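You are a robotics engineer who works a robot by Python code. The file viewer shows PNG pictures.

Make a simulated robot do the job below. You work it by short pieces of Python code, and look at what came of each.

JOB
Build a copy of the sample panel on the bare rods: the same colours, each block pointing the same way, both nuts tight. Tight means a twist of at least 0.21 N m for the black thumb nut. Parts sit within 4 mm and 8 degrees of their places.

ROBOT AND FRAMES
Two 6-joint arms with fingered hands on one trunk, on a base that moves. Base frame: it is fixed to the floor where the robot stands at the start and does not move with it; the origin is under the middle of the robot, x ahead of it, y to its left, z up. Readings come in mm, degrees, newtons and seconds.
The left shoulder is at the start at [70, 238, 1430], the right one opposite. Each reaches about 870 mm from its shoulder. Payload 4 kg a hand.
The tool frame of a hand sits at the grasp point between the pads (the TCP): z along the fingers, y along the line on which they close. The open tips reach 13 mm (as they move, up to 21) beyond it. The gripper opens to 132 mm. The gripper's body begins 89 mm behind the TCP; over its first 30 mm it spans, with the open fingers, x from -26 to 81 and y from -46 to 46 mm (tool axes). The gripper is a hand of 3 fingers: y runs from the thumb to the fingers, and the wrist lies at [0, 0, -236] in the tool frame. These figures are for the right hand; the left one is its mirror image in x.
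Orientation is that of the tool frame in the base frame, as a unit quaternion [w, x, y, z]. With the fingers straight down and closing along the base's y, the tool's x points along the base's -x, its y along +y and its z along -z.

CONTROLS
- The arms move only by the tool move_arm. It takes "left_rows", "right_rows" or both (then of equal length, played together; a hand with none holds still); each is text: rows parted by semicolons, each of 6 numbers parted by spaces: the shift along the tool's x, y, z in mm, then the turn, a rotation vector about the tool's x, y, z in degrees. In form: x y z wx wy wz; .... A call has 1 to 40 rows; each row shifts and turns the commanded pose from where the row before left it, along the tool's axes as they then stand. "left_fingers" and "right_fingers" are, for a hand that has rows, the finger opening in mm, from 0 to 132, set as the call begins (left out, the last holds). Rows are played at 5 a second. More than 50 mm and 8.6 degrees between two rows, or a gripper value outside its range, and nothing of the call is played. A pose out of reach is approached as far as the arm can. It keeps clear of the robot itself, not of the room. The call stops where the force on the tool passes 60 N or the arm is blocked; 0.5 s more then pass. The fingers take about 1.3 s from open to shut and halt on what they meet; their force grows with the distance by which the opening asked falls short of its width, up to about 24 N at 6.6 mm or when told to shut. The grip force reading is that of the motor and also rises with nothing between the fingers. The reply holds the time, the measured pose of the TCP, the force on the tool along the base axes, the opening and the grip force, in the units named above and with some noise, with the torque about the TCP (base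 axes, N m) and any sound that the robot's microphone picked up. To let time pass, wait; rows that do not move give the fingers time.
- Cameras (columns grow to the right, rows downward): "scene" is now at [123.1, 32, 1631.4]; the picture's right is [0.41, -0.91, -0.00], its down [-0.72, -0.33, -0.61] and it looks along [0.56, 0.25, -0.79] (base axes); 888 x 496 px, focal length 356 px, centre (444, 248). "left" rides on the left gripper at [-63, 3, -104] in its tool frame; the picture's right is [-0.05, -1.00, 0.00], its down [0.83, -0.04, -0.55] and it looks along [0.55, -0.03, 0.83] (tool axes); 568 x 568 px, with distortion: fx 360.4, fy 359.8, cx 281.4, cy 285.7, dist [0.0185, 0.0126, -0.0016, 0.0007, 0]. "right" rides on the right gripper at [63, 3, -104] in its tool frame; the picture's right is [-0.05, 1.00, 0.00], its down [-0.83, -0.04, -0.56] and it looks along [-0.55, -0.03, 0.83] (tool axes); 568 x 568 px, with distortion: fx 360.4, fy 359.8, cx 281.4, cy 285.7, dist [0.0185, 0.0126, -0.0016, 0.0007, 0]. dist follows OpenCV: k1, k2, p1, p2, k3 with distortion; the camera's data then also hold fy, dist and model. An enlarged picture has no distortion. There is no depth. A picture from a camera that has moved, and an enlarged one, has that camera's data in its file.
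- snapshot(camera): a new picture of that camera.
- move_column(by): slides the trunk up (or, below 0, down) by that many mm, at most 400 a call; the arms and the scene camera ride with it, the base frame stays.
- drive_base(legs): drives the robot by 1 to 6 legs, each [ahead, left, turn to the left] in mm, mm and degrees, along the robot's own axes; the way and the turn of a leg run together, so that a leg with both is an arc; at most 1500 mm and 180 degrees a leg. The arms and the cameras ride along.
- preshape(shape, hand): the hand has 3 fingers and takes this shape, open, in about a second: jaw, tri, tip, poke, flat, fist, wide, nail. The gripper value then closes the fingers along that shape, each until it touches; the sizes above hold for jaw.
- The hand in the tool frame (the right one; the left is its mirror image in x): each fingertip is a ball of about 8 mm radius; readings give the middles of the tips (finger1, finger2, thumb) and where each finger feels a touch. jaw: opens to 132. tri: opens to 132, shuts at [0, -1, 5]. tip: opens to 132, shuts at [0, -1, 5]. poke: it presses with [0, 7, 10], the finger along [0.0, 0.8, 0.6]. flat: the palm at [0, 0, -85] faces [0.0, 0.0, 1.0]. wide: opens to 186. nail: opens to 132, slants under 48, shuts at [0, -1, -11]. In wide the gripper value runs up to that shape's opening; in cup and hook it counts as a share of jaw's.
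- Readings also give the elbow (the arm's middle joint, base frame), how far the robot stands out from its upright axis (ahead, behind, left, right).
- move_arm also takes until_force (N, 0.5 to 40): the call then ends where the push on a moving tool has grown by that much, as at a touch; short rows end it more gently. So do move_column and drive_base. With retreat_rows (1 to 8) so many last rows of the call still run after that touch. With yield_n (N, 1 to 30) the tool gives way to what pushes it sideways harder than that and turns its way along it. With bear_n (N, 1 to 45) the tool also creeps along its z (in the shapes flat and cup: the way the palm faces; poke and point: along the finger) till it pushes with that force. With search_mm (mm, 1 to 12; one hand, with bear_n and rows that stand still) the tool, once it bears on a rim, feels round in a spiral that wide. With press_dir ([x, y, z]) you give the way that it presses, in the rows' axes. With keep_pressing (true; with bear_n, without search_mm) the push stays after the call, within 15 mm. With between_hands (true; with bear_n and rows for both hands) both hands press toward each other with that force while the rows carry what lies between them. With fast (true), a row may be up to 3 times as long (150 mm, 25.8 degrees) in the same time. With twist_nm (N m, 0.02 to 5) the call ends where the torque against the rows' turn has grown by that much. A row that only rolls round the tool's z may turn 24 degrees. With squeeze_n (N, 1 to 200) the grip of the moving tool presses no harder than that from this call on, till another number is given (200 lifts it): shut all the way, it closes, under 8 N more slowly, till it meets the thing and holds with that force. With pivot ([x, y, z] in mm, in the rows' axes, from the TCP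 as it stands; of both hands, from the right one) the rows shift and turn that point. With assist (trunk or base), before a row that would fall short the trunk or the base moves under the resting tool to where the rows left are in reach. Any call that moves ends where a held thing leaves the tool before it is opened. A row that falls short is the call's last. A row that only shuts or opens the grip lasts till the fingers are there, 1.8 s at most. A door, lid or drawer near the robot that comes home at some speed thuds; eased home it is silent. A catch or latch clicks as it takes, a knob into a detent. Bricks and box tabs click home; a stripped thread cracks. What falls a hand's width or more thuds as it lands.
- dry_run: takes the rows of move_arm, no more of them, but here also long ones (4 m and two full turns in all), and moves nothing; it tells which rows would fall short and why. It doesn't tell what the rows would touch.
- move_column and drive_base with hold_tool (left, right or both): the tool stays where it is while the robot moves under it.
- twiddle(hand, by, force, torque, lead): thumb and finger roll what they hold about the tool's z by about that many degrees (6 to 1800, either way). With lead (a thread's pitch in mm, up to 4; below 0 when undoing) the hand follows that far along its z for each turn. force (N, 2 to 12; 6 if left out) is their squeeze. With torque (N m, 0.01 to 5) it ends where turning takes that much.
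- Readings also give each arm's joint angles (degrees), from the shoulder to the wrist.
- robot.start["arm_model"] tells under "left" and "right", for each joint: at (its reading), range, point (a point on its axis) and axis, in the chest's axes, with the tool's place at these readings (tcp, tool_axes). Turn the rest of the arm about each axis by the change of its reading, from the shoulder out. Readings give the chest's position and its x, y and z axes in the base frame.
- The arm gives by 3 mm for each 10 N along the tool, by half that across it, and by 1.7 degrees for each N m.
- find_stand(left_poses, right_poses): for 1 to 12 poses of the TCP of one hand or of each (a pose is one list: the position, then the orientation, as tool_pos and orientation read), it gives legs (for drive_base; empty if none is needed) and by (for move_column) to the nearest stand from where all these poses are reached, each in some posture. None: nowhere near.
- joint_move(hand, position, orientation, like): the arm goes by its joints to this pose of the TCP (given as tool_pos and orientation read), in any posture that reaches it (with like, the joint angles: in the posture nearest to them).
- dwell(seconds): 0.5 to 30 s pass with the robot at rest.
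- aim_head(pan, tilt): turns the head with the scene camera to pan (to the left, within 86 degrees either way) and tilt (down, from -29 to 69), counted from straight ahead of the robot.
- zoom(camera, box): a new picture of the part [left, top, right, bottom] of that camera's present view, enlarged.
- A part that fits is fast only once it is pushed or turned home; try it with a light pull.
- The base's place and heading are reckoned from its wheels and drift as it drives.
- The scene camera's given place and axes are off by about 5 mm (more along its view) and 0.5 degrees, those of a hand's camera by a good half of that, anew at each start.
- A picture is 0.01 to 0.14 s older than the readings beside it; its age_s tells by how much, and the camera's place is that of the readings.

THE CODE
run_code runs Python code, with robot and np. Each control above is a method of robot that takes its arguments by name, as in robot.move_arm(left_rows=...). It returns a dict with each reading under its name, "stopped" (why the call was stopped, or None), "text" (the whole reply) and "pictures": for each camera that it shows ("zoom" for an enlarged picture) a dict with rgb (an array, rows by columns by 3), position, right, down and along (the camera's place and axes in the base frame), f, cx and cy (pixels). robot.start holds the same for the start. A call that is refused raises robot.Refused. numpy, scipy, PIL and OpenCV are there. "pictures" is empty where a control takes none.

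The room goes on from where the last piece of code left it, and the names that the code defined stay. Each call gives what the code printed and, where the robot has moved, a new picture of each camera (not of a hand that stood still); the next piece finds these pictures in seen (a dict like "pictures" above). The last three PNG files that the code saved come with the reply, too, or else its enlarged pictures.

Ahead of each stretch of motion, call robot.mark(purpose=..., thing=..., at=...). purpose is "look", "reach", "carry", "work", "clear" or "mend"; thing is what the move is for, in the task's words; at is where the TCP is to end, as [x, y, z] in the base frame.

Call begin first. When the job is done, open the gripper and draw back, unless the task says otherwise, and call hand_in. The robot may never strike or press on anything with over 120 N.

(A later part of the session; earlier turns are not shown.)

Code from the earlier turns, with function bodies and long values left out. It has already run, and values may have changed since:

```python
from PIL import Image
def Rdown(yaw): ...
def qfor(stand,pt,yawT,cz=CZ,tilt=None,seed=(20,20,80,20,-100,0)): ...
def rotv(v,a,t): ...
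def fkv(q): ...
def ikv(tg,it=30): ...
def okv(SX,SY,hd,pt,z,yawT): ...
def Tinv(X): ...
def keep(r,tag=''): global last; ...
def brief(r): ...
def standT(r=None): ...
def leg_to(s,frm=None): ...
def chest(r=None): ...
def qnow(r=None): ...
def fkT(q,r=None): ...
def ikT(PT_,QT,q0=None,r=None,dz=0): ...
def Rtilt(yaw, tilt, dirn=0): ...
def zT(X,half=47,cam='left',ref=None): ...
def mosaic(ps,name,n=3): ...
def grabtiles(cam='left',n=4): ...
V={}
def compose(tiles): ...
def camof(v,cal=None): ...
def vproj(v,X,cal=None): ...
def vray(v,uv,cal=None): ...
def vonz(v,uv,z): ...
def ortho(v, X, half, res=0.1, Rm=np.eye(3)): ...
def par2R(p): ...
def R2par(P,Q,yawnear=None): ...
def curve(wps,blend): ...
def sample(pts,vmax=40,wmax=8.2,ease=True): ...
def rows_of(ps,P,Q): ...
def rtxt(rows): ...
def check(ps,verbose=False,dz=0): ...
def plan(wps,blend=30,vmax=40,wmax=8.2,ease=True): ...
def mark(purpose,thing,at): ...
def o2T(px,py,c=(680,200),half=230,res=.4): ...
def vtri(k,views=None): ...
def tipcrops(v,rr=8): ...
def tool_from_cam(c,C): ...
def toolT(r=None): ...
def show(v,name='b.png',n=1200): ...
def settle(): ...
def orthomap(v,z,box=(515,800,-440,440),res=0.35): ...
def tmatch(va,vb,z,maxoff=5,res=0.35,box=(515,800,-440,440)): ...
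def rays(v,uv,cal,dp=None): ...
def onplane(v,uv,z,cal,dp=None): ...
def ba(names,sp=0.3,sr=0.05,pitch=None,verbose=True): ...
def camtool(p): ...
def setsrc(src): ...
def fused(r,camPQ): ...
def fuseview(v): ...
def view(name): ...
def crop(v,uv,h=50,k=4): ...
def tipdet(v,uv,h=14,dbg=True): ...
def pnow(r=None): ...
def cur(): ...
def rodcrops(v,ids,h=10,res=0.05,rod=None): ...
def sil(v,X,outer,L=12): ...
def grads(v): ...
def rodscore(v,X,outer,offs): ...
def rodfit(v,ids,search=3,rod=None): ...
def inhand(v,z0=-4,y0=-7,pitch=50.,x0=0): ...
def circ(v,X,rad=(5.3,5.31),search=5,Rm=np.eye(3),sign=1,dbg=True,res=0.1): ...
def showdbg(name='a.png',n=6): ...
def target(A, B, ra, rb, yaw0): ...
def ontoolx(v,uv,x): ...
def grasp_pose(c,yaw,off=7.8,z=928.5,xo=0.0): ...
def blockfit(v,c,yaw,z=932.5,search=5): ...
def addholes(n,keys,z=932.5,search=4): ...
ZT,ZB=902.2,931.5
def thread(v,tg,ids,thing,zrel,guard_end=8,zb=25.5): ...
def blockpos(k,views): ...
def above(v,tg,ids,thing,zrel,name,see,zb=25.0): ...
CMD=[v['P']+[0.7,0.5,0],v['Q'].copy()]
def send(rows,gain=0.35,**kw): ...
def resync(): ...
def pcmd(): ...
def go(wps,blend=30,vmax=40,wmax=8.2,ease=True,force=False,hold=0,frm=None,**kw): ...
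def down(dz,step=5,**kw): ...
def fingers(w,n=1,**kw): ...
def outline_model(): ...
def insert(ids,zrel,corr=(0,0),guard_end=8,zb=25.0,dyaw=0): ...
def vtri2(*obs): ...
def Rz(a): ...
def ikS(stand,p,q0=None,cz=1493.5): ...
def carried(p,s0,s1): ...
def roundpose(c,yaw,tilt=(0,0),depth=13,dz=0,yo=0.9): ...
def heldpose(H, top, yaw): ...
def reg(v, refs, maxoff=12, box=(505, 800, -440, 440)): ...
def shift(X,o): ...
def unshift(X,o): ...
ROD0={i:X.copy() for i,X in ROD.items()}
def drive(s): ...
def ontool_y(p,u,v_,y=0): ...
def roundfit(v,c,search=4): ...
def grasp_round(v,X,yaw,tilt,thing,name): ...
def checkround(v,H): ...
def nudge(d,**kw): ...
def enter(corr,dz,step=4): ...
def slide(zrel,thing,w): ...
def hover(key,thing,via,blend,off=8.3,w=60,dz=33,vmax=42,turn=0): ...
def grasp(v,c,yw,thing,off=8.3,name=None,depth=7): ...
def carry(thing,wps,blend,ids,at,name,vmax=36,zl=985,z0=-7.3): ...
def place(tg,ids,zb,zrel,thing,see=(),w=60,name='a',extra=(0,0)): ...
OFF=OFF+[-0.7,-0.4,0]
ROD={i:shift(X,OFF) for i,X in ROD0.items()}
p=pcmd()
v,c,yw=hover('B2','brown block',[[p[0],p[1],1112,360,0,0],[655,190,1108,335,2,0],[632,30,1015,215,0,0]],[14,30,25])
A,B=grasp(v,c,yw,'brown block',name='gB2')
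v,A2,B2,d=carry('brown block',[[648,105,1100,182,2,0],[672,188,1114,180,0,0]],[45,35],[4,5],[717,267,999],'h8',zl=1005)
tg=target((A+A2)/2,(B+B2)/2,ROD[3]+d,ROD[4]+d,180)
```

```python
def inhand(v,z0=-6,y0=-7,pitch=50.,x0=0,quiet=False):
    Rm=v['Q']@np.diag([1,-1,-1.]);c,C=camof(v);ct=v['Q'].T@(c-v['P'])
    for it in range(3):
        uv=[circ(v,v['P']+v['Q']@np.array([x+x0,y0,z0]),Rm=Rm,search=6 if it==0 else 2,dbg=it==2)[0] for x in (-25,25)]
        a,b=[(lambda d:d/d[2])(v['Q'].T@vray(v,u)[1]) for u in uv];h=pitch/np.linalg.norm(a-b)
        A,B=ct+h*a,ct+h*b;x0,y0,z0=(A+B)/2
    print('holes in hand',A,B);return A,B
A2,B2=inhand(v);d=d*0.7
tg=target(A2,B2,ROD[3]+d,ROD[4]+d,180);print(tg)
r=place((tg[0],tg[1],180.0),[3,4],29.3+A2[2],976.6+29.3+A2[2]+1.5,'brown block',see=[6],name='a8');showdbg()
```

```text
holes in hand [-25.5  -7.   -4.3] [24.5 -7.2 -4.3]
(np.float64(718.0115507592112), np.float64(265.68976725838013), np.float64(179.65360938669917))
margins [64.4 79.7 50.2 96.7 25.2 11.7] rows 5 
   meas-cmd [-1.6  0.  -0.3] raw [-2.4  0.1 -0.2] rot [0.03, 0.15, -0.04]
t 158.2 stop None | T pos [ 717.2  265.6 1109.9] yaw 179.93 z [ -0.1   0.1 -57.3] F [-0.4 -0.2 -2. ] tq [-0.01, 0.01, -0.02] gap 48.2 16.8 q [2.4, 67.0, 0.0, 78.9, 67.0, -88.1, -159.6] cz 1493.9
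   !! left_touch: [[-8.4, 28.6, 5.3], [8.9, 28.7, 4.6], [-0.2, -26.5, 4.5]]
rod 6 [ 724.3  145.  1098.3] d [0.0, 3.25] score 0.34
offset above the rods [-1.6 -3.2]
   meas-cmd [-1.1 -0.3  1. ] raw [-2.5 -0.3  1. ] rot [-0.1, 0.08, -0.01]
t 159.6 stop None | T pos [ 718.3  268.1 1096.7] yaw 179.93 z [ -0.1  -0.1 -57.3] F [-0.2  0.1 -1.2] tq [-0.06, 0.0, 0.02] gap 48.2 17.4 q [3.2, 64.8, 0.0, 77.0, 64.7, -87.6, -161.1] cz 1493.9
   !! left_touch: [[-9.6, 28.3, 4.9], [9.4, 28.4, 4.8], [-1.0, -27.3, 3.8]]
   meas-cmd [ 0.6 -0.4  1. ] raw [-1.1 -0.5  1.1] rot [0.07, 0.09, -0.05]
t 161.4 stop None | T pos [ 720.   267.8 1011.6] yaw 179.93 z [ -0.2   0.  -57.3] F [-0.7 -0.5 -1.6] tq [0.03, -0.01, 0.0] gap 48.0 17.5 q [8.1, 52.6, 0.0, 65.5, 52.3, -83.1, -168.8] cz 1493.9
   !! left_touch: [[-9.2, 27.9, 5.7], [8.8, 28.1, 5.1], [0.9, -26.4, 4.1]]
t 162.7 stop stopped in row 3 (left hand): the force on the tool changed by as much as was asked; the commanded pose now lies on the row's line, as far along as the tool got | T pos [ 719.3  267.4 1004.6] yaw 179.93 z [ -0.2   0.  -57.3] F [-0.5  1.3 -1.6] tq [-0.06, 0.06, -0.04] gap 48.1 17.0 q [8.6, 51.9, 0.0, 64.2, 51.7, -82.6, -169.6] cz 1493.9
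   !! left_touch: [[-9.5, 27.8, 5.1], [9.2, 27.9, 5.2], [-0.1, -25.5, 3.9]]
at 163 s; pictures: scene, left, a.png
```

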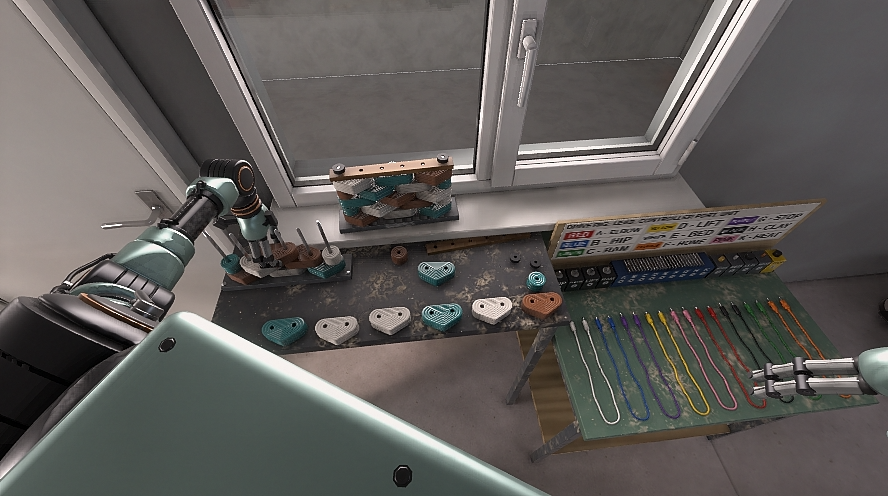

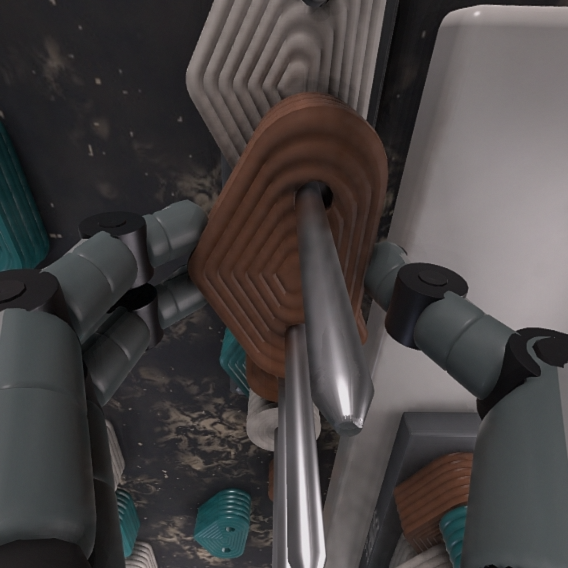

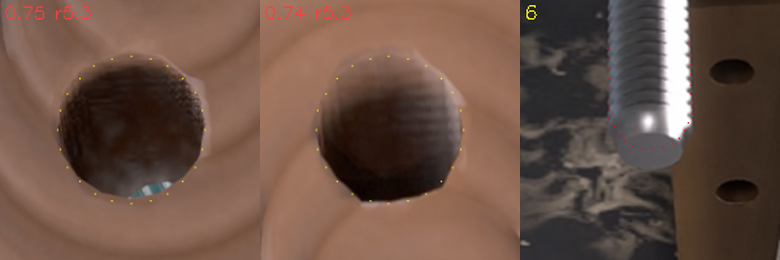

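```python
mark('clear','brown block',[718,267,1110]);r=fingers(60,2)
v=view('k8')
def slide(zrel,thing,w):
    if CMD[0][2]-zrel>16:
        r=down(CMD[0][2]-zrel-8,step=19)
        if r['stopped']: return r
    r=down(CMD[0][2]-zrel,step=4,until_force=4)
    if r['stopped'] and CMD[0][2]>zrel+5: return r
    mark('clear',thing,[CMD[0][0],CMD[0][1],1120]);return fingers(w,2)
p=pcmd()
v,c,yw=hover('W3','white block',[[p[0],p[1],1110,180,0,0],[655,200,1100,180,2,0],[556,25,1005,180,0,0]],[14,35,25]);showdbg()
```

```text
meas-cmd [ 0.6 -0.3  0.1] raw [ 0.6 -0.3  0.1] rot [-0.0, -0.12, 0.02]
t 163.9 stop None | T pos [ 719.7  267.2 1004.4] yaw 179.93 z [ -0.1   0.1 -57.3] F [ 0.2 -0.7 -0.6] tq [-0.03, -0.01, 0.01] gap 59.8 0.1 q [8.6, 51.9, 0.0, 64.2, 51.6, -82.5, -169.6] cz 1493.9
margins [53.  36.5 35.4 92.6 11.8  4.3] rows 12 
   meas-cmd [ 2.1  1.1 -0.8] raw [ 2.2  1.1 -0.8] rot [0.14, -0.06, 0.15]
t 167.3 stop None | T pos [550.9   3.3 963.3] yaw -179.91 z [  0.    0.2 -57.3] F [ 1.   0.1 -0.3] tq [0.03, 0.05, -0.01] gap 59.9 0.1 q [-2.8, 13.8, 0.0, 101.8, 13.8, -98.5, -146.5] cz 1494.3
block [558.7   1.2 931.5] pitch 50.15 yaw 179.92
shift [ 1.9 -1.   0. ] [550.6   3.3 963.7 180.1   0.1   0.1]
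at 167 s; pictures: scene, left, a.png
```

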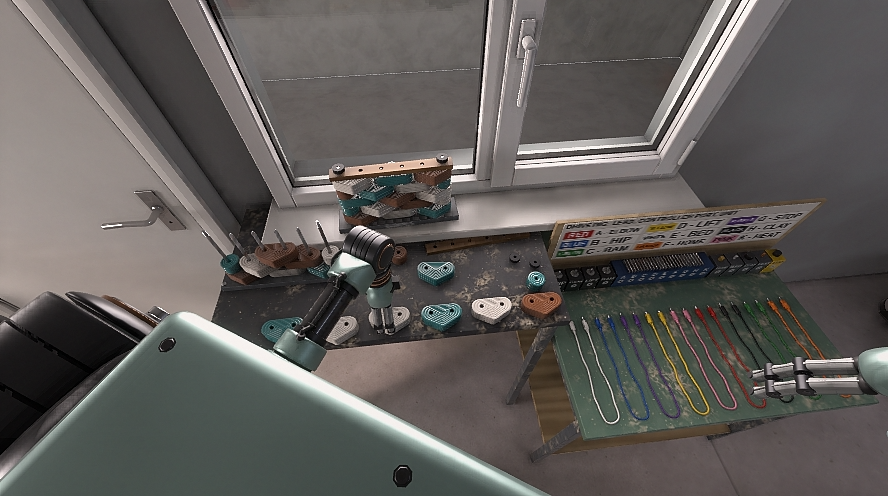

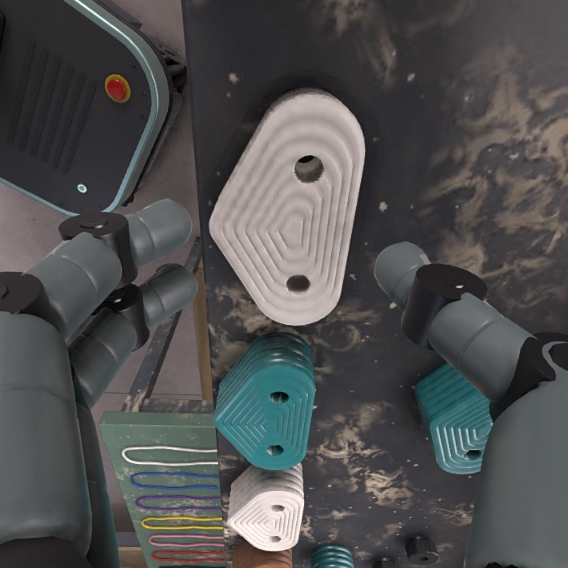

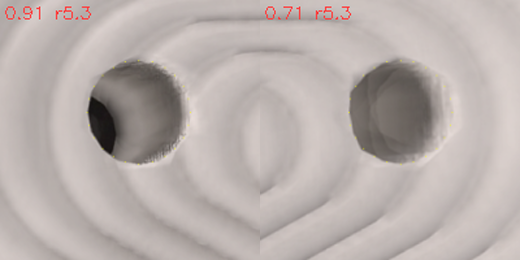

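```python
A,B=grasp(v,c,yw,'white block',name='gW3')
v,A2,B2,d=carry('white block',[[615,85,1075,180,2,0],[645,120,1124,180,3,0],[672,138,1130,180,1,0]],[30,40,12],[5,6],[717,167,1014],'h9',zl=985)
showdbg();tg=target(A2,B2,ROD[5]+d,ROD[6]+d,180);print(tg,target(A,B,ROD[5]+d,ROD[6]+d,180))
```

```text
margins [ 63.2  34.9  43.3 150.5  17.4  23.5] rows 5 
   meas-cmd [-1.  -0.2 -1.3] raw [ 0.3  0.4 -1.8] rot [0.13, 0.01, 0.14]
t 169.3 stop None | T pos [550.1   1.5 922.4] yaw -179.91 z [  0.    0.2 -57.3] F [-0.1  0.3  0. ] tq [-0.01, 0.0, 0.02] gap 59.9 0.1 q [-2.5, 11.7, 0.0, 94.5, 11.6, -91.9, -148.4] cz 1494.3
   meas-cmd [-0.2  0.1 -1. ] raw [ 0.8  0.6 -2. ] rot [0.08, -0.02, 0.09]
t 170.4 stop None | T pos [550.4   1.5 922.2] yaw -179.91 z [  0.    0.2 -57.3] F [ 0.3 -0.9  0.4] tq [-0.02, -0.01, 0.01] gap 48.3 17.5 q [-2.5, 11.8, 0.0, 94.5, 11.6, -91.8, -148.4] cz 1494.3
   !! left_touch: [[-9.2, 27.6, 4.6], [8.6, 27.0, 4.1], [-0.4, -26.1, 4.1]]
holes in hand [-25.3  -7.1  -8.7] [24.7 -7.  -8.7]
margins [ 63.3  35.5  35.2 108.   10.9  24.3] rows 10 
   meas-cmd [0.7 0.9 0.4] raw [ 1.2  1.3 -0.3] rot [-0.23, -0.11, 0.1]
t 173.5 stop None | T pos [ 673.1  137.9 1129.9] yaw -179.91 z [  1.2  -0.1 -57.3] F [-0.1  0.3 -2. ] tq [0.03, -0.02, -0.01] gap 48.3 17.4 q [6.2, 56.0, 0.0, 100.0, 56.8, -100.6, -140.9] cz 1494.1
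   !! left_touch: [[-9.3, 27.3, 5.1], [9.6, 27.8, 5.0], [0.0, -26.1, 3.6]]
holes in hand [-25.6  -6.9  -8.8] [24.4 -6.8 -8.8]
rod 5 [ 725.7  191.1 1080.9] d [1.3, -0.65] score 0.31
rod 6 [ 725.2  141.1 1098.3] d [0.9, -0.6] score 0.32
[ 672.6  138.9 1130.4  180.1    1.1   -0.2]
(np.float64(718.6202082515887), np.float64(165.5383188973984), np.float64(179.8827919699938)) (np.float64(718.4629468687631), np.float64(165.76038861221923), np.float64(179.94008761581702))
at 174 s; pictures: scene, left, a.png
```

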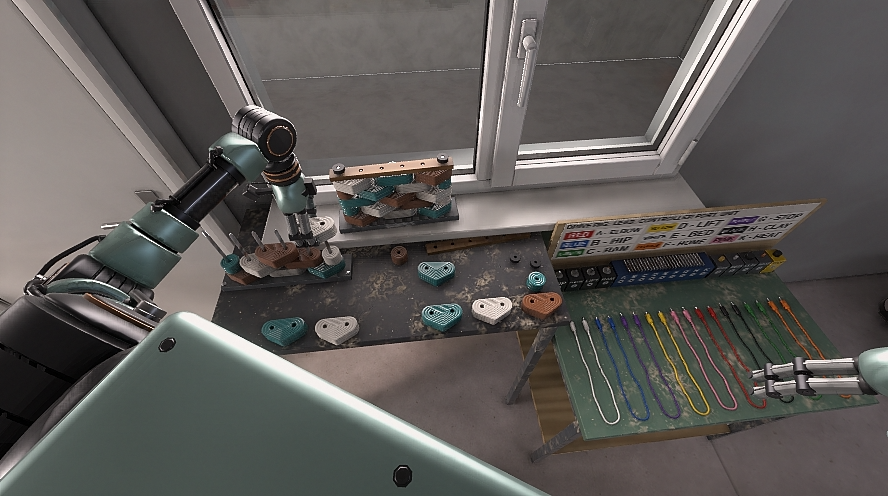

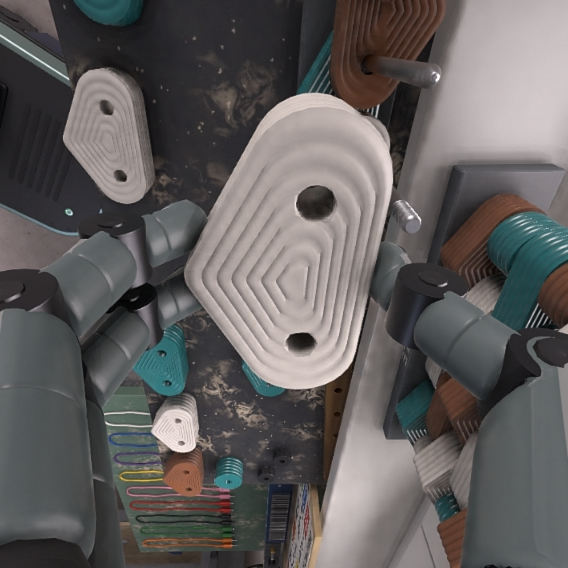

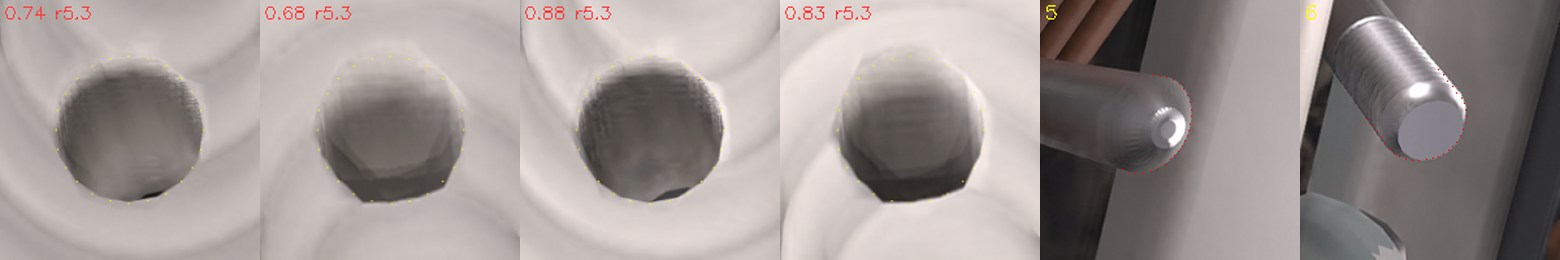

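```python
def reldiff(va,vb):
    M=tmatch(va,vb,ZT,4,box=(505,900,-440,440));dd=np.array([m[3]-m[2] for m in M])
    if len(dd)<5: print('few matches');return np.zeros(2)
    print('texture',len(dd),np.median(dd,0)[:2],dd.std(0)[:2]);return np.median(dd,0)[:2]
def place(vv,tg,ids,zb,zrel,thing,w=60,name='a'):
    top=max(ROD[i][2] for i in ids);low=min(ROD[i][2] for i in ids)
    mark('carry',thing,[tg[0],tg[1],zrel])
    z=max(CMD[0][2],top+zb+8)
    r=go([[tg[0],tg[1],z,tg[2],0,0],[tg[0],tg[1],top+zb+4.5,tg[2],0,0]],blend=4,vmax=26)
    v2=view(name);e=v2['P'][:2]-np.array(tg[:2])-0.8*reldiff(vv,v2)
    print('offset above the rods',e)
    corr=-0.7*e if np.linalg.norm(e)>0.8 else np.zeros(2)
    if np.linalg.norm(e)>4.5: raise RuntimeError('far off')
    r=enter(corr,CMD[0][2]-(low+zb-10))
    if r['stopped']: return r
    return slide(zrel,thing,w)
r=place(v,(718.5,165.7,179.9),[5,6],20.6,1014,'white block',name='a9');Image.fromarray(V['a9']['rgb'][::4,::4]).save('a.png')
```

```text
margins [ 74.6  74.   46.9 109.   11.6  18.8] rows 4 
   meas-cmd [-0.7  1.9 -0.4] raw [ 0.   2.7 -0.9] rot [-0.33, -0.17, 0.19]
t 174.7 stop None | T pos [ 718.3  167.4 1121.5] yaw -179.91 z [  0.2  -0.3 -57.3] F [ 0.4  0.4 -1.4] tq [-0.02, 0.0, 0.02] gap 48.3 16.7 q [15.0, 52.1, 0.0, 85.8, 51.5, -102.0, -152.6] cz 1494.1
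   !! left_touch: [[-8.8, 28.2, 4.9], [9.3, 27.8, 4.7], [-0.1, -27.1, 4.1]]
texture 53 [-0.5  1.1] [0.3 0.3]
offset above the rods [-0.3  1. ]
   meas-cmd [-0.1  0.2 -1.7] raw [ 0.4  1.6 -2.3] rot [-0.15, -0.15, 0.13]
t 177.0 stop None | T pos [ 718.6  165.3 1088.7] yaw -179.91 z [  0.2  -0.3 -57.3] F [ 0.4 -0.4 -1.6] tq [0.0, -0.01, 0.01] gap 48.3 17.0 q [13.8, 49.0, 0.0, 83.0, 48.1, -98.8, -154.5] cz 1494.1
   !! left_touch: [[-9.4, 28.5, 5.1], [9.6, 27.6, 5.5], [-0.2, -26.5, 4.4]]
   meas-cmd [-0.7 -1.4 -0.7] raw [-0.  -0.1 -1.6] rot [-0.11, -0.02, 0.19]
t 178.1 stop None | T pos [ 718.3  163.5 1020.2] yaw -179.75 z [  0.1  -0.1 -57.3] F [-0.6  0.1 -1.8] tq [-0.01, 0.01, 0.0] gap 48.0 16.8 q [13.4, 42.5, 0.0, 74.7, 41.3, -91.6, -159.5] cz 1494.1
   !! left_touch: [[-9.6, 28.5, 5.1], [8.8, 27.8, 5.0], [0.0, -26.0, 3.4]]
   meas-cmd [-1.6 -0.5 -0.1] raw [-1.   0.6 -1. ] rot [-0.07, -0.15, 0.13]
t 179.0 stop None | T pos [ 716.7  164.3 1013.8] yaw -179.91 z [  0.2  -0.1 -57.3] F [-0.4 -0.6 -1.6] tq [0.01, -0.02, -0.01] gap 48.0 17.2 q [13.1, 42.0, 0.0, 73.9, 40.8, -90.6, -159.9] cz 1494.1
   !! left_touch: [[-8.8, 27.7, 5.6], [9.1, 27.9, 4.9], [-0.3, -25.9, 4.9]]
   meas-cmd [-0.8 -0.5 -0.1] raw [-0.4  0.7 -1. ] rot [-0.1, -0.2, 0.09]
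t 180.1 stop None | T pos [ 717.2  164.5 1013.7] yaw -179.91 z [  0.3  -0.2 -57.3] F [ 0.9 -0.   0.2] tq [-0.01, 0.0, -0.02] gap 59.4 0.0 q [13.3, 41.9, 0.0, 73.7, 40.7, -90.5, -160.1] cz 1494.2
at 180 s; pictures: scene, left, a.png
```

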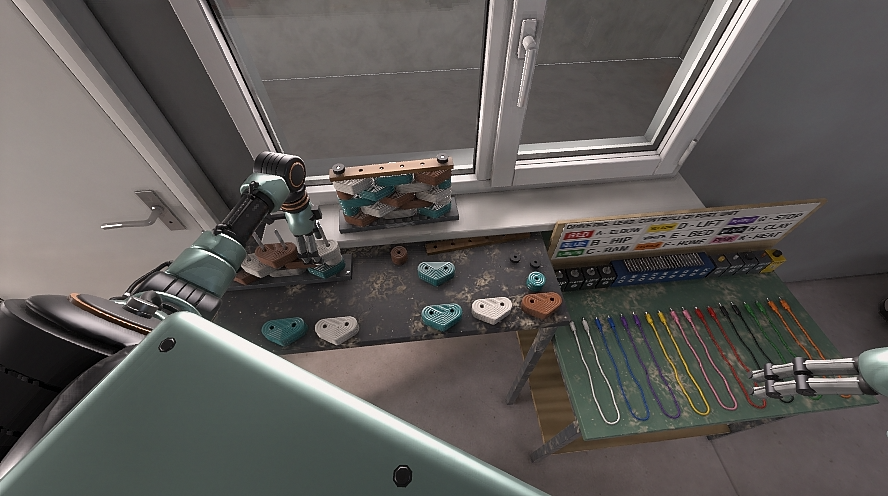

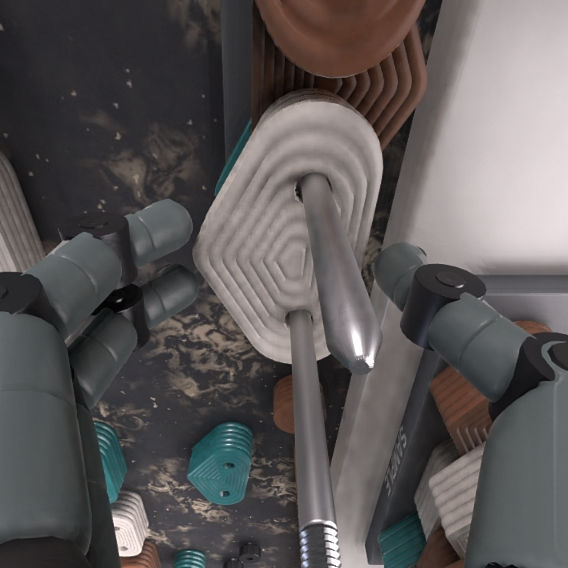

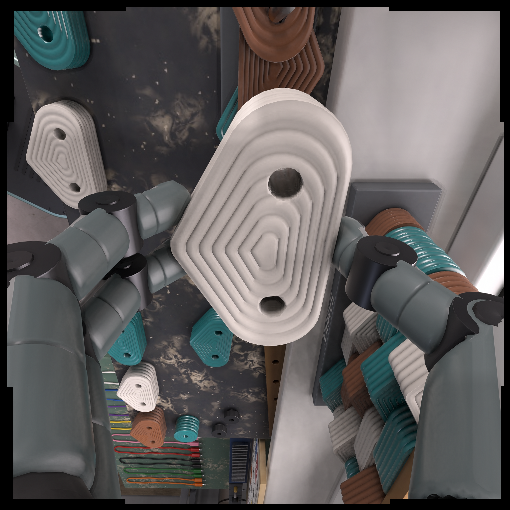

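```python
p=pcmd()
v,c,yw=hover('T3','teal block',[[p[0],p[1],1124,180,0,0],[665,95,1115,178,2,0],[668,-105,1005,174,0,0]],[14,35,25]);showdbg()
```

```text
margins [ 77.4  25.5  44.7 114.3   5.5  13.2] rows 12 
   meas-cmd [-1.2 -1.8  1.8] raw [ 0.7 -1.1  1.4] rot [0.02, 0.06, 0.04]
t 183.0 stop None | T pos [ 671.6 -121.8  964.9] yaw 173.86 z [ -0.1   0.1 -57.3] F [ 0.6 -0.4 -0.4] tq [-0.02, 0.01, -0.02] gap 59.9 0.1 q [29.1, 2.5, 0.0, 61.8, 2.2, -90.8, -156.8] cz 1493.6
block [ 680.9 -122.7  931.5] pitch 50.05 yaw 173.74
shift [ 1.  -0.8  0. ] [ 670.5 -122.8  966.3  173.8   -0.1    0. ]
at 183 s; pictures: scene, left, a.png
```

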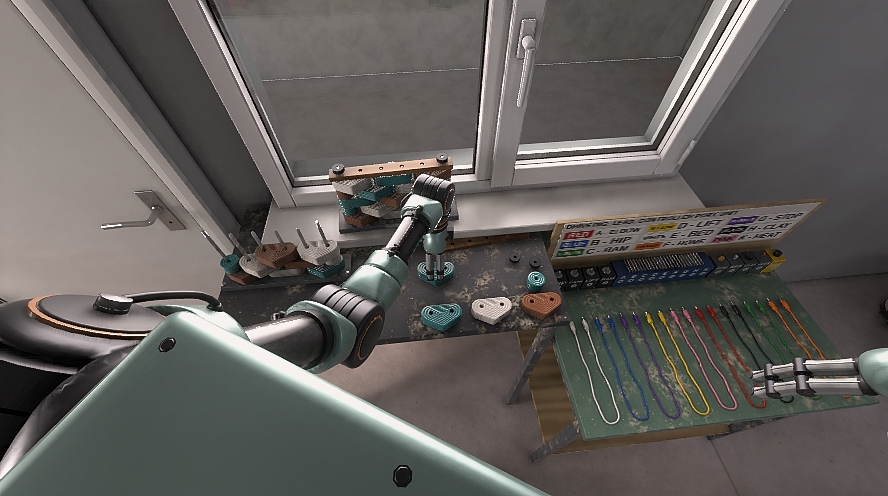

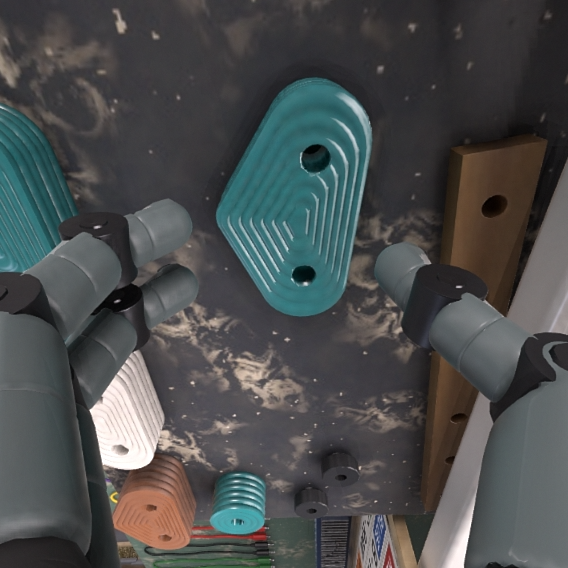

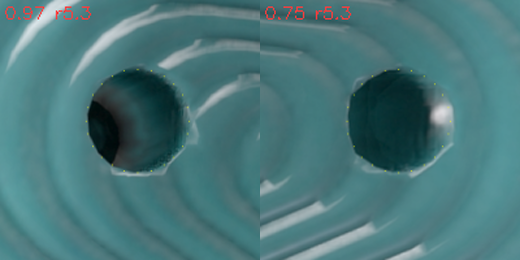

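```python
A,B=grasp(v,c,yw,'teal block',name='gT3')
v,A2,B2,d=carry('teal block',[[662,10,1130,240,5,-2],[690,150,1135,296,1,0],[728,290,1134,345,0,0],[731.5,352,1132,360,0,0]],[35,50,50,30],[3],[732,367,1014],'h10',zl=1000)
showdbg();tg=target(A2,B2,ROD[1]+d,ROD[2]+d,360);print(tg,target(A,B,ROD[1]+d,ROD[2]+d,360))
```

```text
margins [ 95.5  25.7  48.4 161.5  25.5  14.7] rows 6 
   meas-cmd [-1.6  0.4 -0.6] raw [-0.2  0.1 -0. ] rot [-0.02, 0.04, 0.07]
t 185.8 stop None | T pos [ 672.  -120.7  923.3] yaw 173.86 z [  0.    0.  -57.3] F [ 1.1 -0.4  1. ] tq [0.02, 0.0, 0.01] gap 60.0 0.1 q [30.6, 2.6, 0.0, 51.7, 2.3, -82.2, -157.2] cz 1493.5
   meas-cmd [-0.8  0.9 -0.9] raw [ 0.   0.8 -0.6] rot [-0.03, 0.06, 0.07]
t 186.8 stop None | T pos [ 672.3 -120.2  922.7] yaw 173.86 z [ -0.2   0.  -57.3] F [0.2 0.  0.1] tq [-0.01, 0.02, 0.03] gap 49.9 17.1 q [30.6, 2.6, 0.0, 51.6, 2.3, -82.1, -157.2] cz 1493.5
   !! left_touch: [[-9.4, 27.0, 5.1], [9.2, 27.1, 4.8], [0.1, -26.3, 2.9]]
holes in hand [-24.9  -7.1  -9. ] [25.1 -7.3 -9. ]
margins [69.  25.8 41.7 90.8  1.7 14.8] rows 26 
   meas-cmd [1.2 2.  1.1] raw [-1.2  2.7  0.3] rot [0.22, -0.36, -0.35]
t 193.2 stop None | T pos [ 732.5  353.6 1132.5] yaw -0.32 z [  0.3   0.1 -57.3] F [ 0.3 -0.9 -2.1] tq [-0.02, -0.01, -0.01] gap 49.3 17.2 q [1.1, 74.3, 0.0, 65.7, 74.9, -84.2, 6.9] cz 1493.3
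   !! left_touch: [[-8.6, 26.6, 5.1], [9.0, 28.6, 4.0], [0.4, -26.6, 2.6]]
holes in hand [-23.7  -7.4  -7.1] [26.3 -7.4 -7.1]
rod 3 [ 724.4  291.4 1080.9] d [-0.3, -0.3] score 0.31
[ 732.7  354.  1133.1  359.7    0.4    0.2]
(np.float64(732.0442501842183), np.float64(365.0555332044603), np.float64(359.8254962095793)) (np.float64(731.8760524980236), np.float64(366.27467021660095), np.float64(359.5965432643295))
at 193 s; pictures: scene, left, a.png
```

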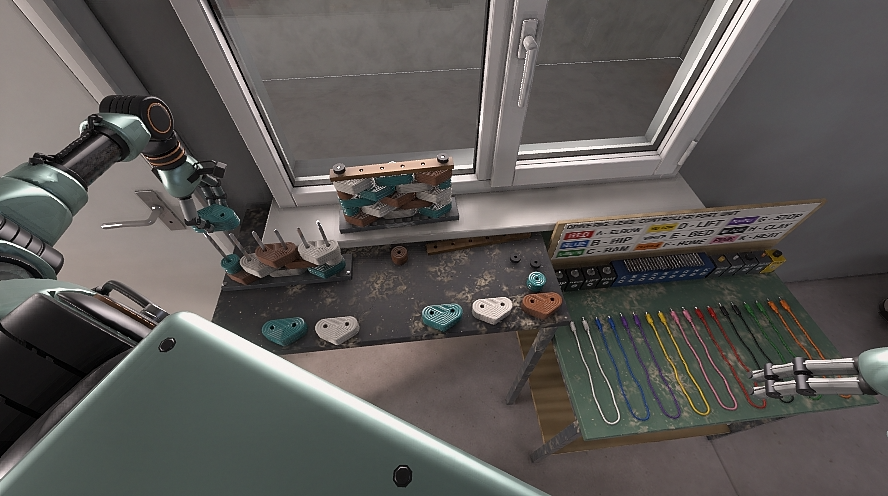

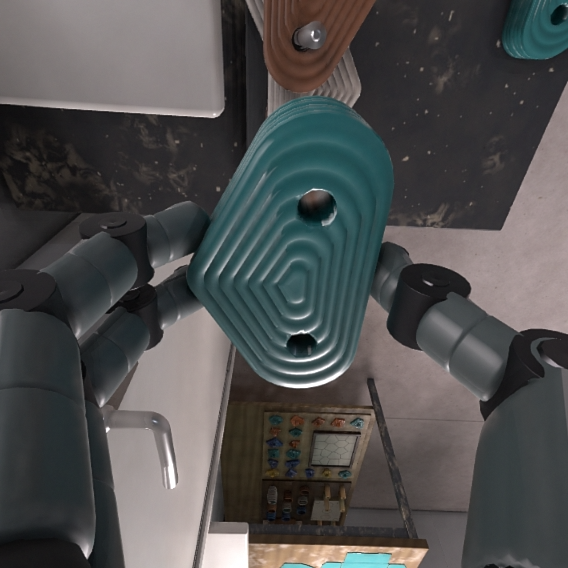

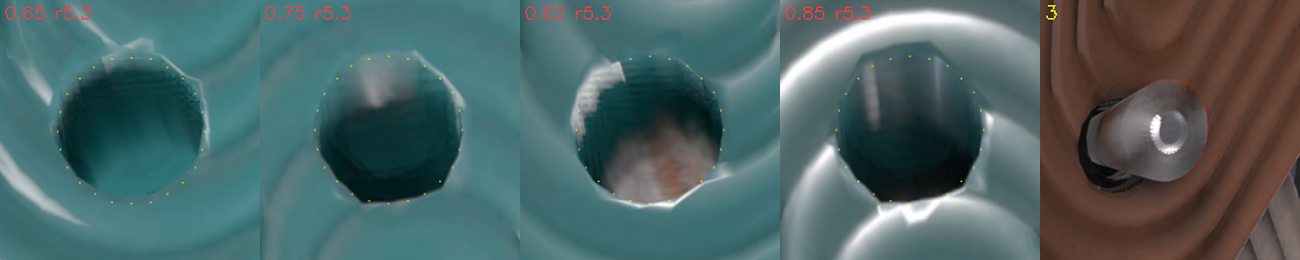

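```python
r=place(v,(732.0,365.5,359.8),[1,2],21.5,1014,'teal block',name='a10');Image.fromarray(V['a10']['rgb'][::4,::4]).save('a.png')
```

```text
margins [ 70.2  75.1  59.8  92.   29.8 168.4] rows 1 
   meas-cmd [ 0.5  0.7 -0.4] raw [-1.5  2.1 -0.8] rot [0.31, 0.31, -0.1]
t 194.1 stop None | T pos [ 731.9  366.1 1124.4] yaw -0.32 z [ -0.4   0.3 -57.3] F [-0.4  0.1 -1.6] tq [0.03, -0.01, 0.01] gap 49.3 16.9 q [3.5, 72.3, 0.0, 62.1, 72.4, -85.1, 3.8] cz 1493.3
   !! left_touch: [[-8.1, 26.7, 5.0], [9.4, 27.9, 4.8], [0.8, -26.9, 3.4]]
texture 90 [-0.1  0.2] [0.1 0.1]
offset above the rods [0.6 0.5]
   meas-cmd [ 0.7 -0.8 -0.6] raw [-1.   0.9 -1.1] rot [0.19, 0.16, -0.08]
t 196.2 stop None | T pos [ 732.6  364.7 1091.3] yaw -0.32 z [ -0.4   0.3 -57.3] F [-0.3  0.3 -1.6] tq [-0.02, 0.01, 0.01] gap 49.2 17.0 q [6.8, 67.1, 0.0, 58.4, 66.6, -84.3, 1.4] cz 1493.3
   !! left_touch: [[-8.2, 26.9, 5.2], [8.1, 28.2, 4.7], [-0.3, -27.1, 3.5]]
   meas-cmd [-1.3  0.1  0.5] raw [-2.8  1.8 -0.1] rot [-0.05, -0.15, -0.04]
t 198.0 stop None | T pos [ 730.8  365.5 1022.1] yaw -0.32 z [  0.    0.  -57.3] F [ 0.1 -0.3 -1.7] tq [0.02, -0.01, -0.02] gap 48.4 17.3 q [12.3, 58.1, 0.0, 48.0, 57.5, -79.1, -4.8] cz 1493.3
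   !! left_touch: [[-9.4, 27.2, 4.8], [9.4, 28.7, 4.9], [0.4, -27.0, 4.2]]
   meas-cmd [ 0.3 -0.5 -0.8] raw [-1.3  1.3 -1.3] rot [-0.09, -0.14, -0.02]
t 199.1 stop None | T pos [ 732.   365.3 1013.1] yaw -0.32 z [  0.    0.  -57.3] F [ 0.2 -0.2 -2.1] tq [0.01, 0.0, 0.03] gap 48.5 16.8 q [14.3, 56.6, 0.0, 45.4, 55.6, -78.4, -6.3] cz 1493.3
   !! left_touch: [[-9.1, 26.6, 5.4], [8.7, 28.2, 4.7], [0.5, -27.4, 3.4]]
   meas-cmd [-0.1 -0.5 -0.1] raw [-1.6  1.2 -0.7] rot [-0.05, -0.16, -0.02]
t 200.3 stop None | T pos [ 731.6  365.3 1013.5] yaw -0.32 z [  0.    0.  -57.3] F [-0.6 -0.2 -0.6] tq [0.01, 0.0, -0.02] gap 59.6 0.0 q [14.2, 56.7, 0.0, 45.6, 55.7, -78.4, -6.2] cz 1493.4
at 200 s; pictures: scene, left, a.png
```

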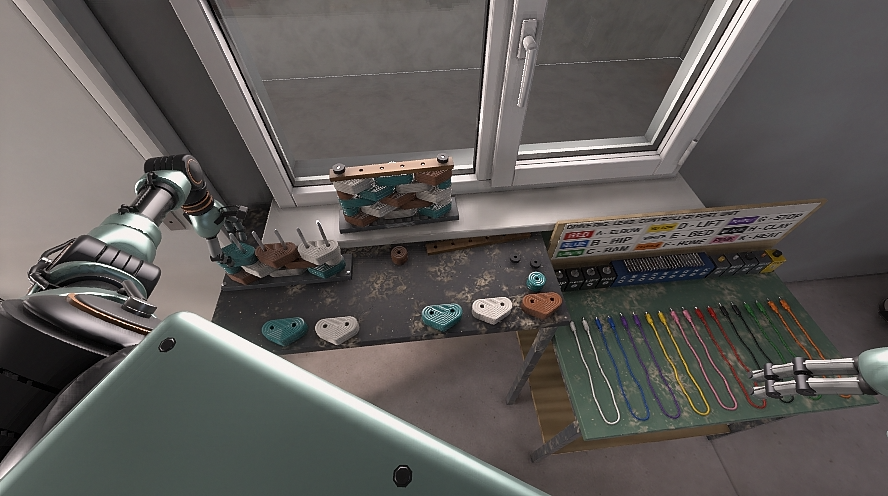

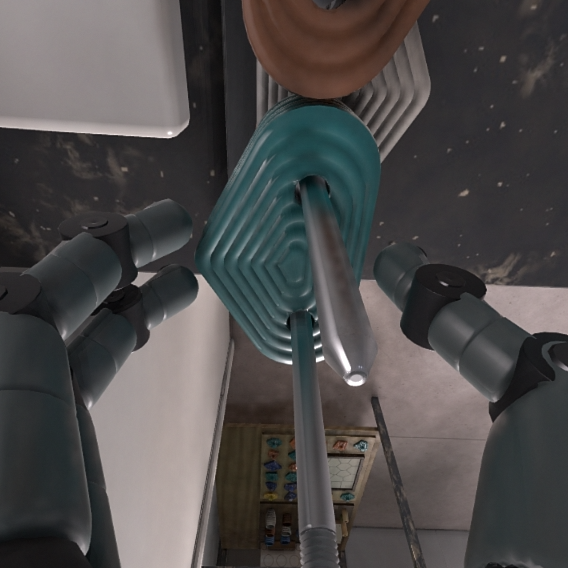

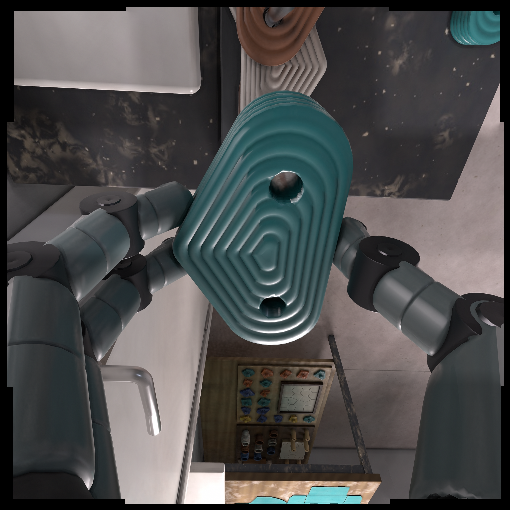

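```python
c=np.array([740.8,-22.5,ZB]);g=roundpose(c,268,(5,0),dz=38,yo=1.5)
p=pcmd();mark('clear','teal block',[p[0],p[1],1125]);mark('reach','brown round block',g)
r=go([[p[0],p[1],1126,360,0,0],[718,200,1126,322,0,0],[712,40,1120,284,4,0],[g[0]-3,g[1],1010,268,5,0],g],blend=[14,50,45,20],vmax=40,left_fingers=48)
v=view('pBr');Xo,Xh=roundfit(v,c);showdbg();print(R2par(v['P'],v['Q']),g)
```

```text
margins [ 68.9  37.9  46.8  91.8   6.1 102.7] rows 18 
   meas-cmd [-1.1 -3.1  1. ] raw [-1.5 -1.4  0.1] rot [-0.09, -0.2, -0.07]
t 204.4 stop None | T pos [739.8 -24.6 962.1] yaw -92.07 z [  5.2  -0.1 -57.1] F [-0.4 -0.9 -0.6] tq [0.03, -0.01, 0.0] gap 47.5 0.1 q [29.2, 14.8, 0.0, 58.2, 11.0, -83.4, -69.0] cz 1493.0
round outer [742.3 -26.4 931.5] 21.3 hole [742.5 -26.5 931.5]
[739.4 -24.1 962.5 267.9   5.2  -0.1] [np.float64(740.4163713266333), np.float64(-21.000913759471356), np.float64(961.4855360277936), 268, 5, 0]
at 204 s; pictures: scene, left, a.png
```

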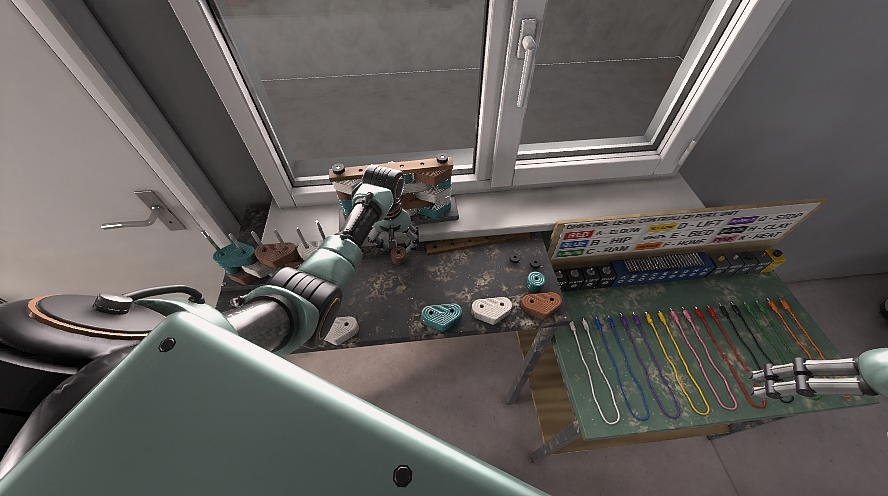

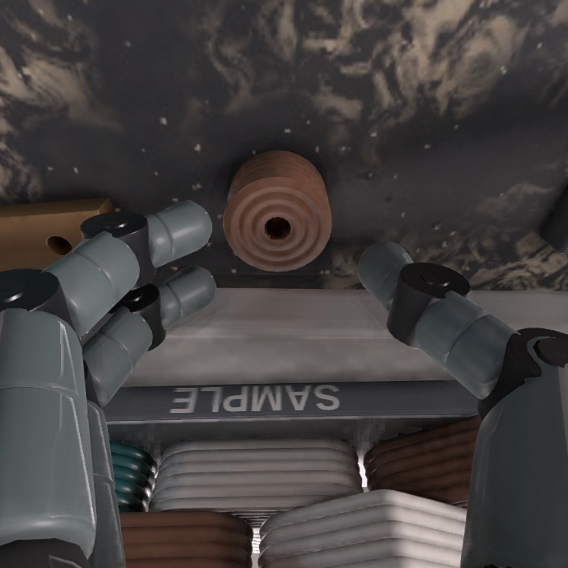

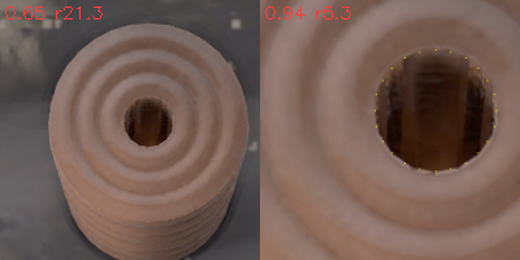

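```python
H=grasp_round(v,(Xo+Xh)/2,268,(5,0),'brown round block','gBr')
p=pcmd();pa=heldpose(H,ROD[1]+[-1.2,-0.5,29.3+6],352);print(pa)
mark('carry','brown round block',[pa[0],pa[1],1028])
w1=heldpose(H,[724,-22,1015],268);w2=heldpose(H,[700,40,1135],280);w3=heldpose(H,[716,280,1142],335);w4=pa+[0,0,7,0,0,0]
r=go([[p[0]-1,p[1],965,*p[3:]],w1,w2,w3,w4,pa],blend=[15,25,35,40,5],vmax=36)
v=view('a11');checkround(v,H);rf=rodfit(v,[2]);showdbg();print(R2par(v['P'],v['Q']))
err=(v['P']+v['Q']@H['top']+v['Q']@H['ax']*29.3)-(ROD[1]+rf[2]-ROD[2]);print('bottom of hole minus rod tip',err)
```

```text
margins [ 96.   36.5  43.5 153.3  33.  101.5] rows 5 
   meas-cmd [1.  0.3 0.2] raw [ 0.1  0.3 -0.2] rot [-0.09, -0.19, 0.01]
t 206.9 stop None | T pos [743.3 -24.7 923.1] yaw -91.96 z [  5.2  -0.1 -57.1] F [ 0.3 -0.   0.1] tq [0.01, 0.03, 0.0] gap 47.5 0.0 q [32.5, 13.6, 0.0, 45.9, 9.9, -74.5, -70.6] cz 1493.0
   meas-cmd [1.4 0.7 0.2] raw [ 0.9  0.8 -0.1] rot [-0.05, -0.15, 0.02]
t 207.9 stop None | T pos [744.1 -24.4 923.5] yaw -91.96 z [  5.2  -0.1 -57.1] F [ 0.8  0.8 -0.2] tq [-0.04, 0.02, -0.02] gap 38.3 15.3 q [32.6, 13.7, 0.0, 45.8, 9.9, -74.4, -70.6] cz 1493.0
   !! left_touch: [[-10.7, 22.2, 4.4], [9.3, 21.0, 4.0], [-1.4, -20.0, 2.8]]
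round outer [743.  -25.2 931.5] 21.6 hole [743.1 -25.3 931.5]
[-0.   1.1 -7.8]
[ 722.8  392.1 1125.8  352.     0.6    5.2]
margins [ 55.8  37.1  48.9  84.4   4.1 102.2] rows 17 
   meas-cmd [4.9 1.3 0.7] raw [2.5 1.5 0.2] rot [0.06, 0.21, -0.09]
t 212.4 stop None | T pos [ 727.6  393.4 1125.3] yaw -8.15 z [  0.5   5.2 -57.1] F [ 0.4 -0.5 -0.3] tq [0.01, 0.0, -0.04] gap 38.0 14.3 q [-2.1, 75.8, 0.0, 63.4, 72.9, -81.8, -2.7] cz 1493.7
   !! left_touch: [[-9.2, 21.2, 4.7], [9.3, 20.7, 4.3], [0.1, -20.0, 2.8]]
round in hand [-0.   0.9 -7.8] 21.4 [ 0.1  1.1 -7.8] was [-0.   1.1 -7.8]
rod 2 [ 724.1  341.  1080.9] d [-0.8, -0.75] score 0.39
[ 727.7  393.4 1126.5  351.9    0.4    5.2]
bottom of hole minus rod tip [4.4 1.6 6.7]
at 212 s; pictures: scene, left, a.png
```

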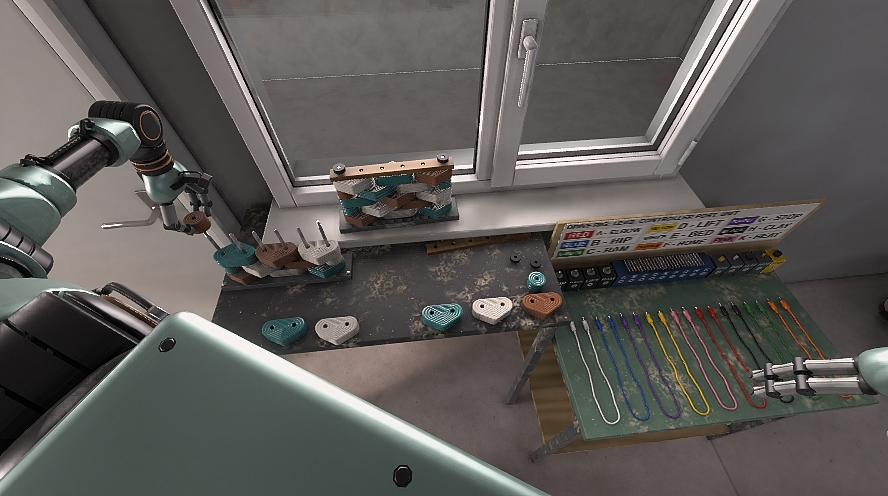

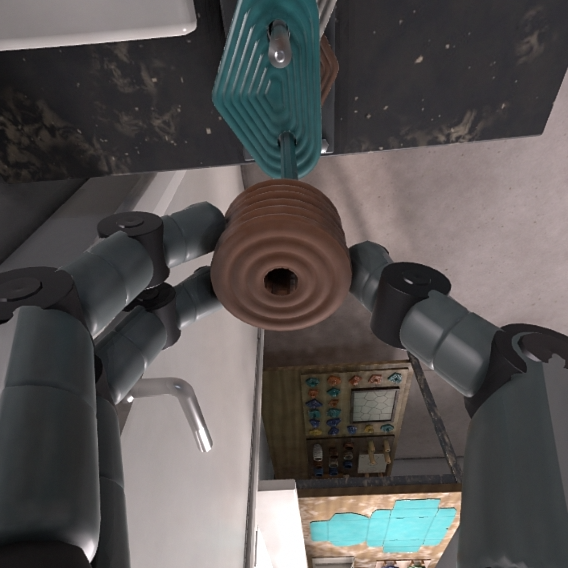

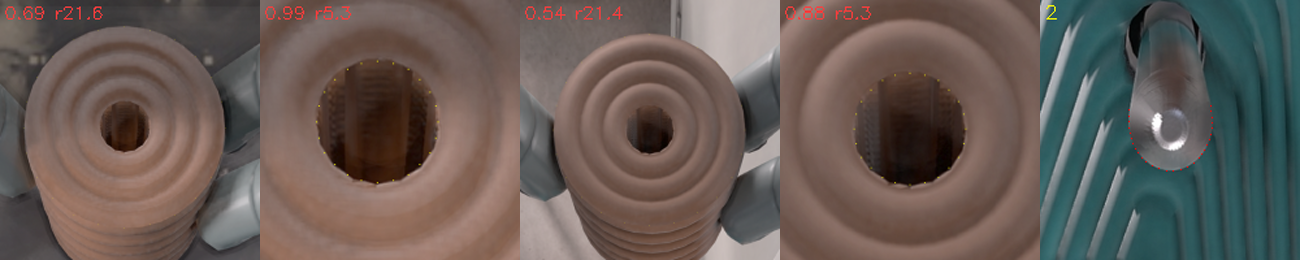

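```python
CMD[0]=v['P'].copy()
Q=CMD[1];r=send([np.r_[Q.T@np.array([-3.5,-1.3,-1.]),0,0,0]]+[np.r_[Q.T@np.array([0,0,-1.5]),0,0,0]]+[np.r_[Q.T@np.array([0,0,-3.6]),0,0,0]]*4,gain=0.1,until_force=4)
if not r['stopped']: r=slide(1029,'brown round block',48)
```

```text
meas-cmd [-1.9 -0.1 -1.4] raw [ 0.6  1.4 -1.3] rot [0.02, 0.09, -0.09]
t 214.0 stop None | T pos [ 722.2  392.2 1107.2] yaw -8.15 z [  0.5   5.2 -57.1] F [ 3.3  0.6 -0.3] tq [0.04, -0.06, -0.01] gap 37.8 15.1 q [-5.4, 75.5, 0.0, 64.3, 73.9, -78.8, -1.7] cz 1493.7
   !! left_touch: [[-8.2, 22.3, 5.4], [9.0, 21.3, 4.5], [-0.1, -20.3, 3.3]]
   meas-cmd [-1.9 -0.1  0.2] raw [0.7 1.4 0.2] rot [0.01, 0.11, 0.05]
t 215.3 stop None | T pos [ 721.8  392.1 1037.1] yaw -7.99 z [  0.4   5.1 -57.1] F [1.9 1.1 0.6] tq [0.06, -0.04, 0.05] gap 37.7 14.9 q [5.1, 62.4, 0.0, 54.1, 58.9, -77.9, -8.3] cz 1494.0
   !! left_touch: [[-9.1, 22.6, 4.3], [8.9, 21.6, 3.5], [0.2, -20.1, 3.8]]
t 216.8 stop stopped in row 3 (left hand): the force on the tool changed by as much as was asked; the commanded pose now lies on the row's line, as far along as the tool got | T pos [ 721.2  391.5 1029.2] yaw -8.07 z [  0.5   5.1 -57.1] F [1.9 0.2 0.1] tq [-0.03, -0.07, -0.02] gap 37.6 14.9 q [5.5, 61.7, 0.0, 53.2, 58.4, -77.3, -8.9] cz 1494.2
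   !! left_touch: [[-9.2, 23.0, 4.3], [8.8, 21.6, 3.6], [0.1, -19.4, 3.8]]
   meas-cmd [-1.5  0.1 -0.3] raw [-1.5  0.1 -0.3] rot [0.07, 0.16, -0.03]
t 218.1 stop None | T pos [ 719.4  392.6 1030.5] yaw -8.06 z [  0.4   5.2 -57.1] F [-0.6  0.2 -1.3] tq [0.0, -0.01, -0.01] gap 48.3 0.0 q [5.3, 61.7, 0.0, 53.4, 58.4, -77.3, -8.8] cz 1492.8
at 218 s; pictures: scene, left
```

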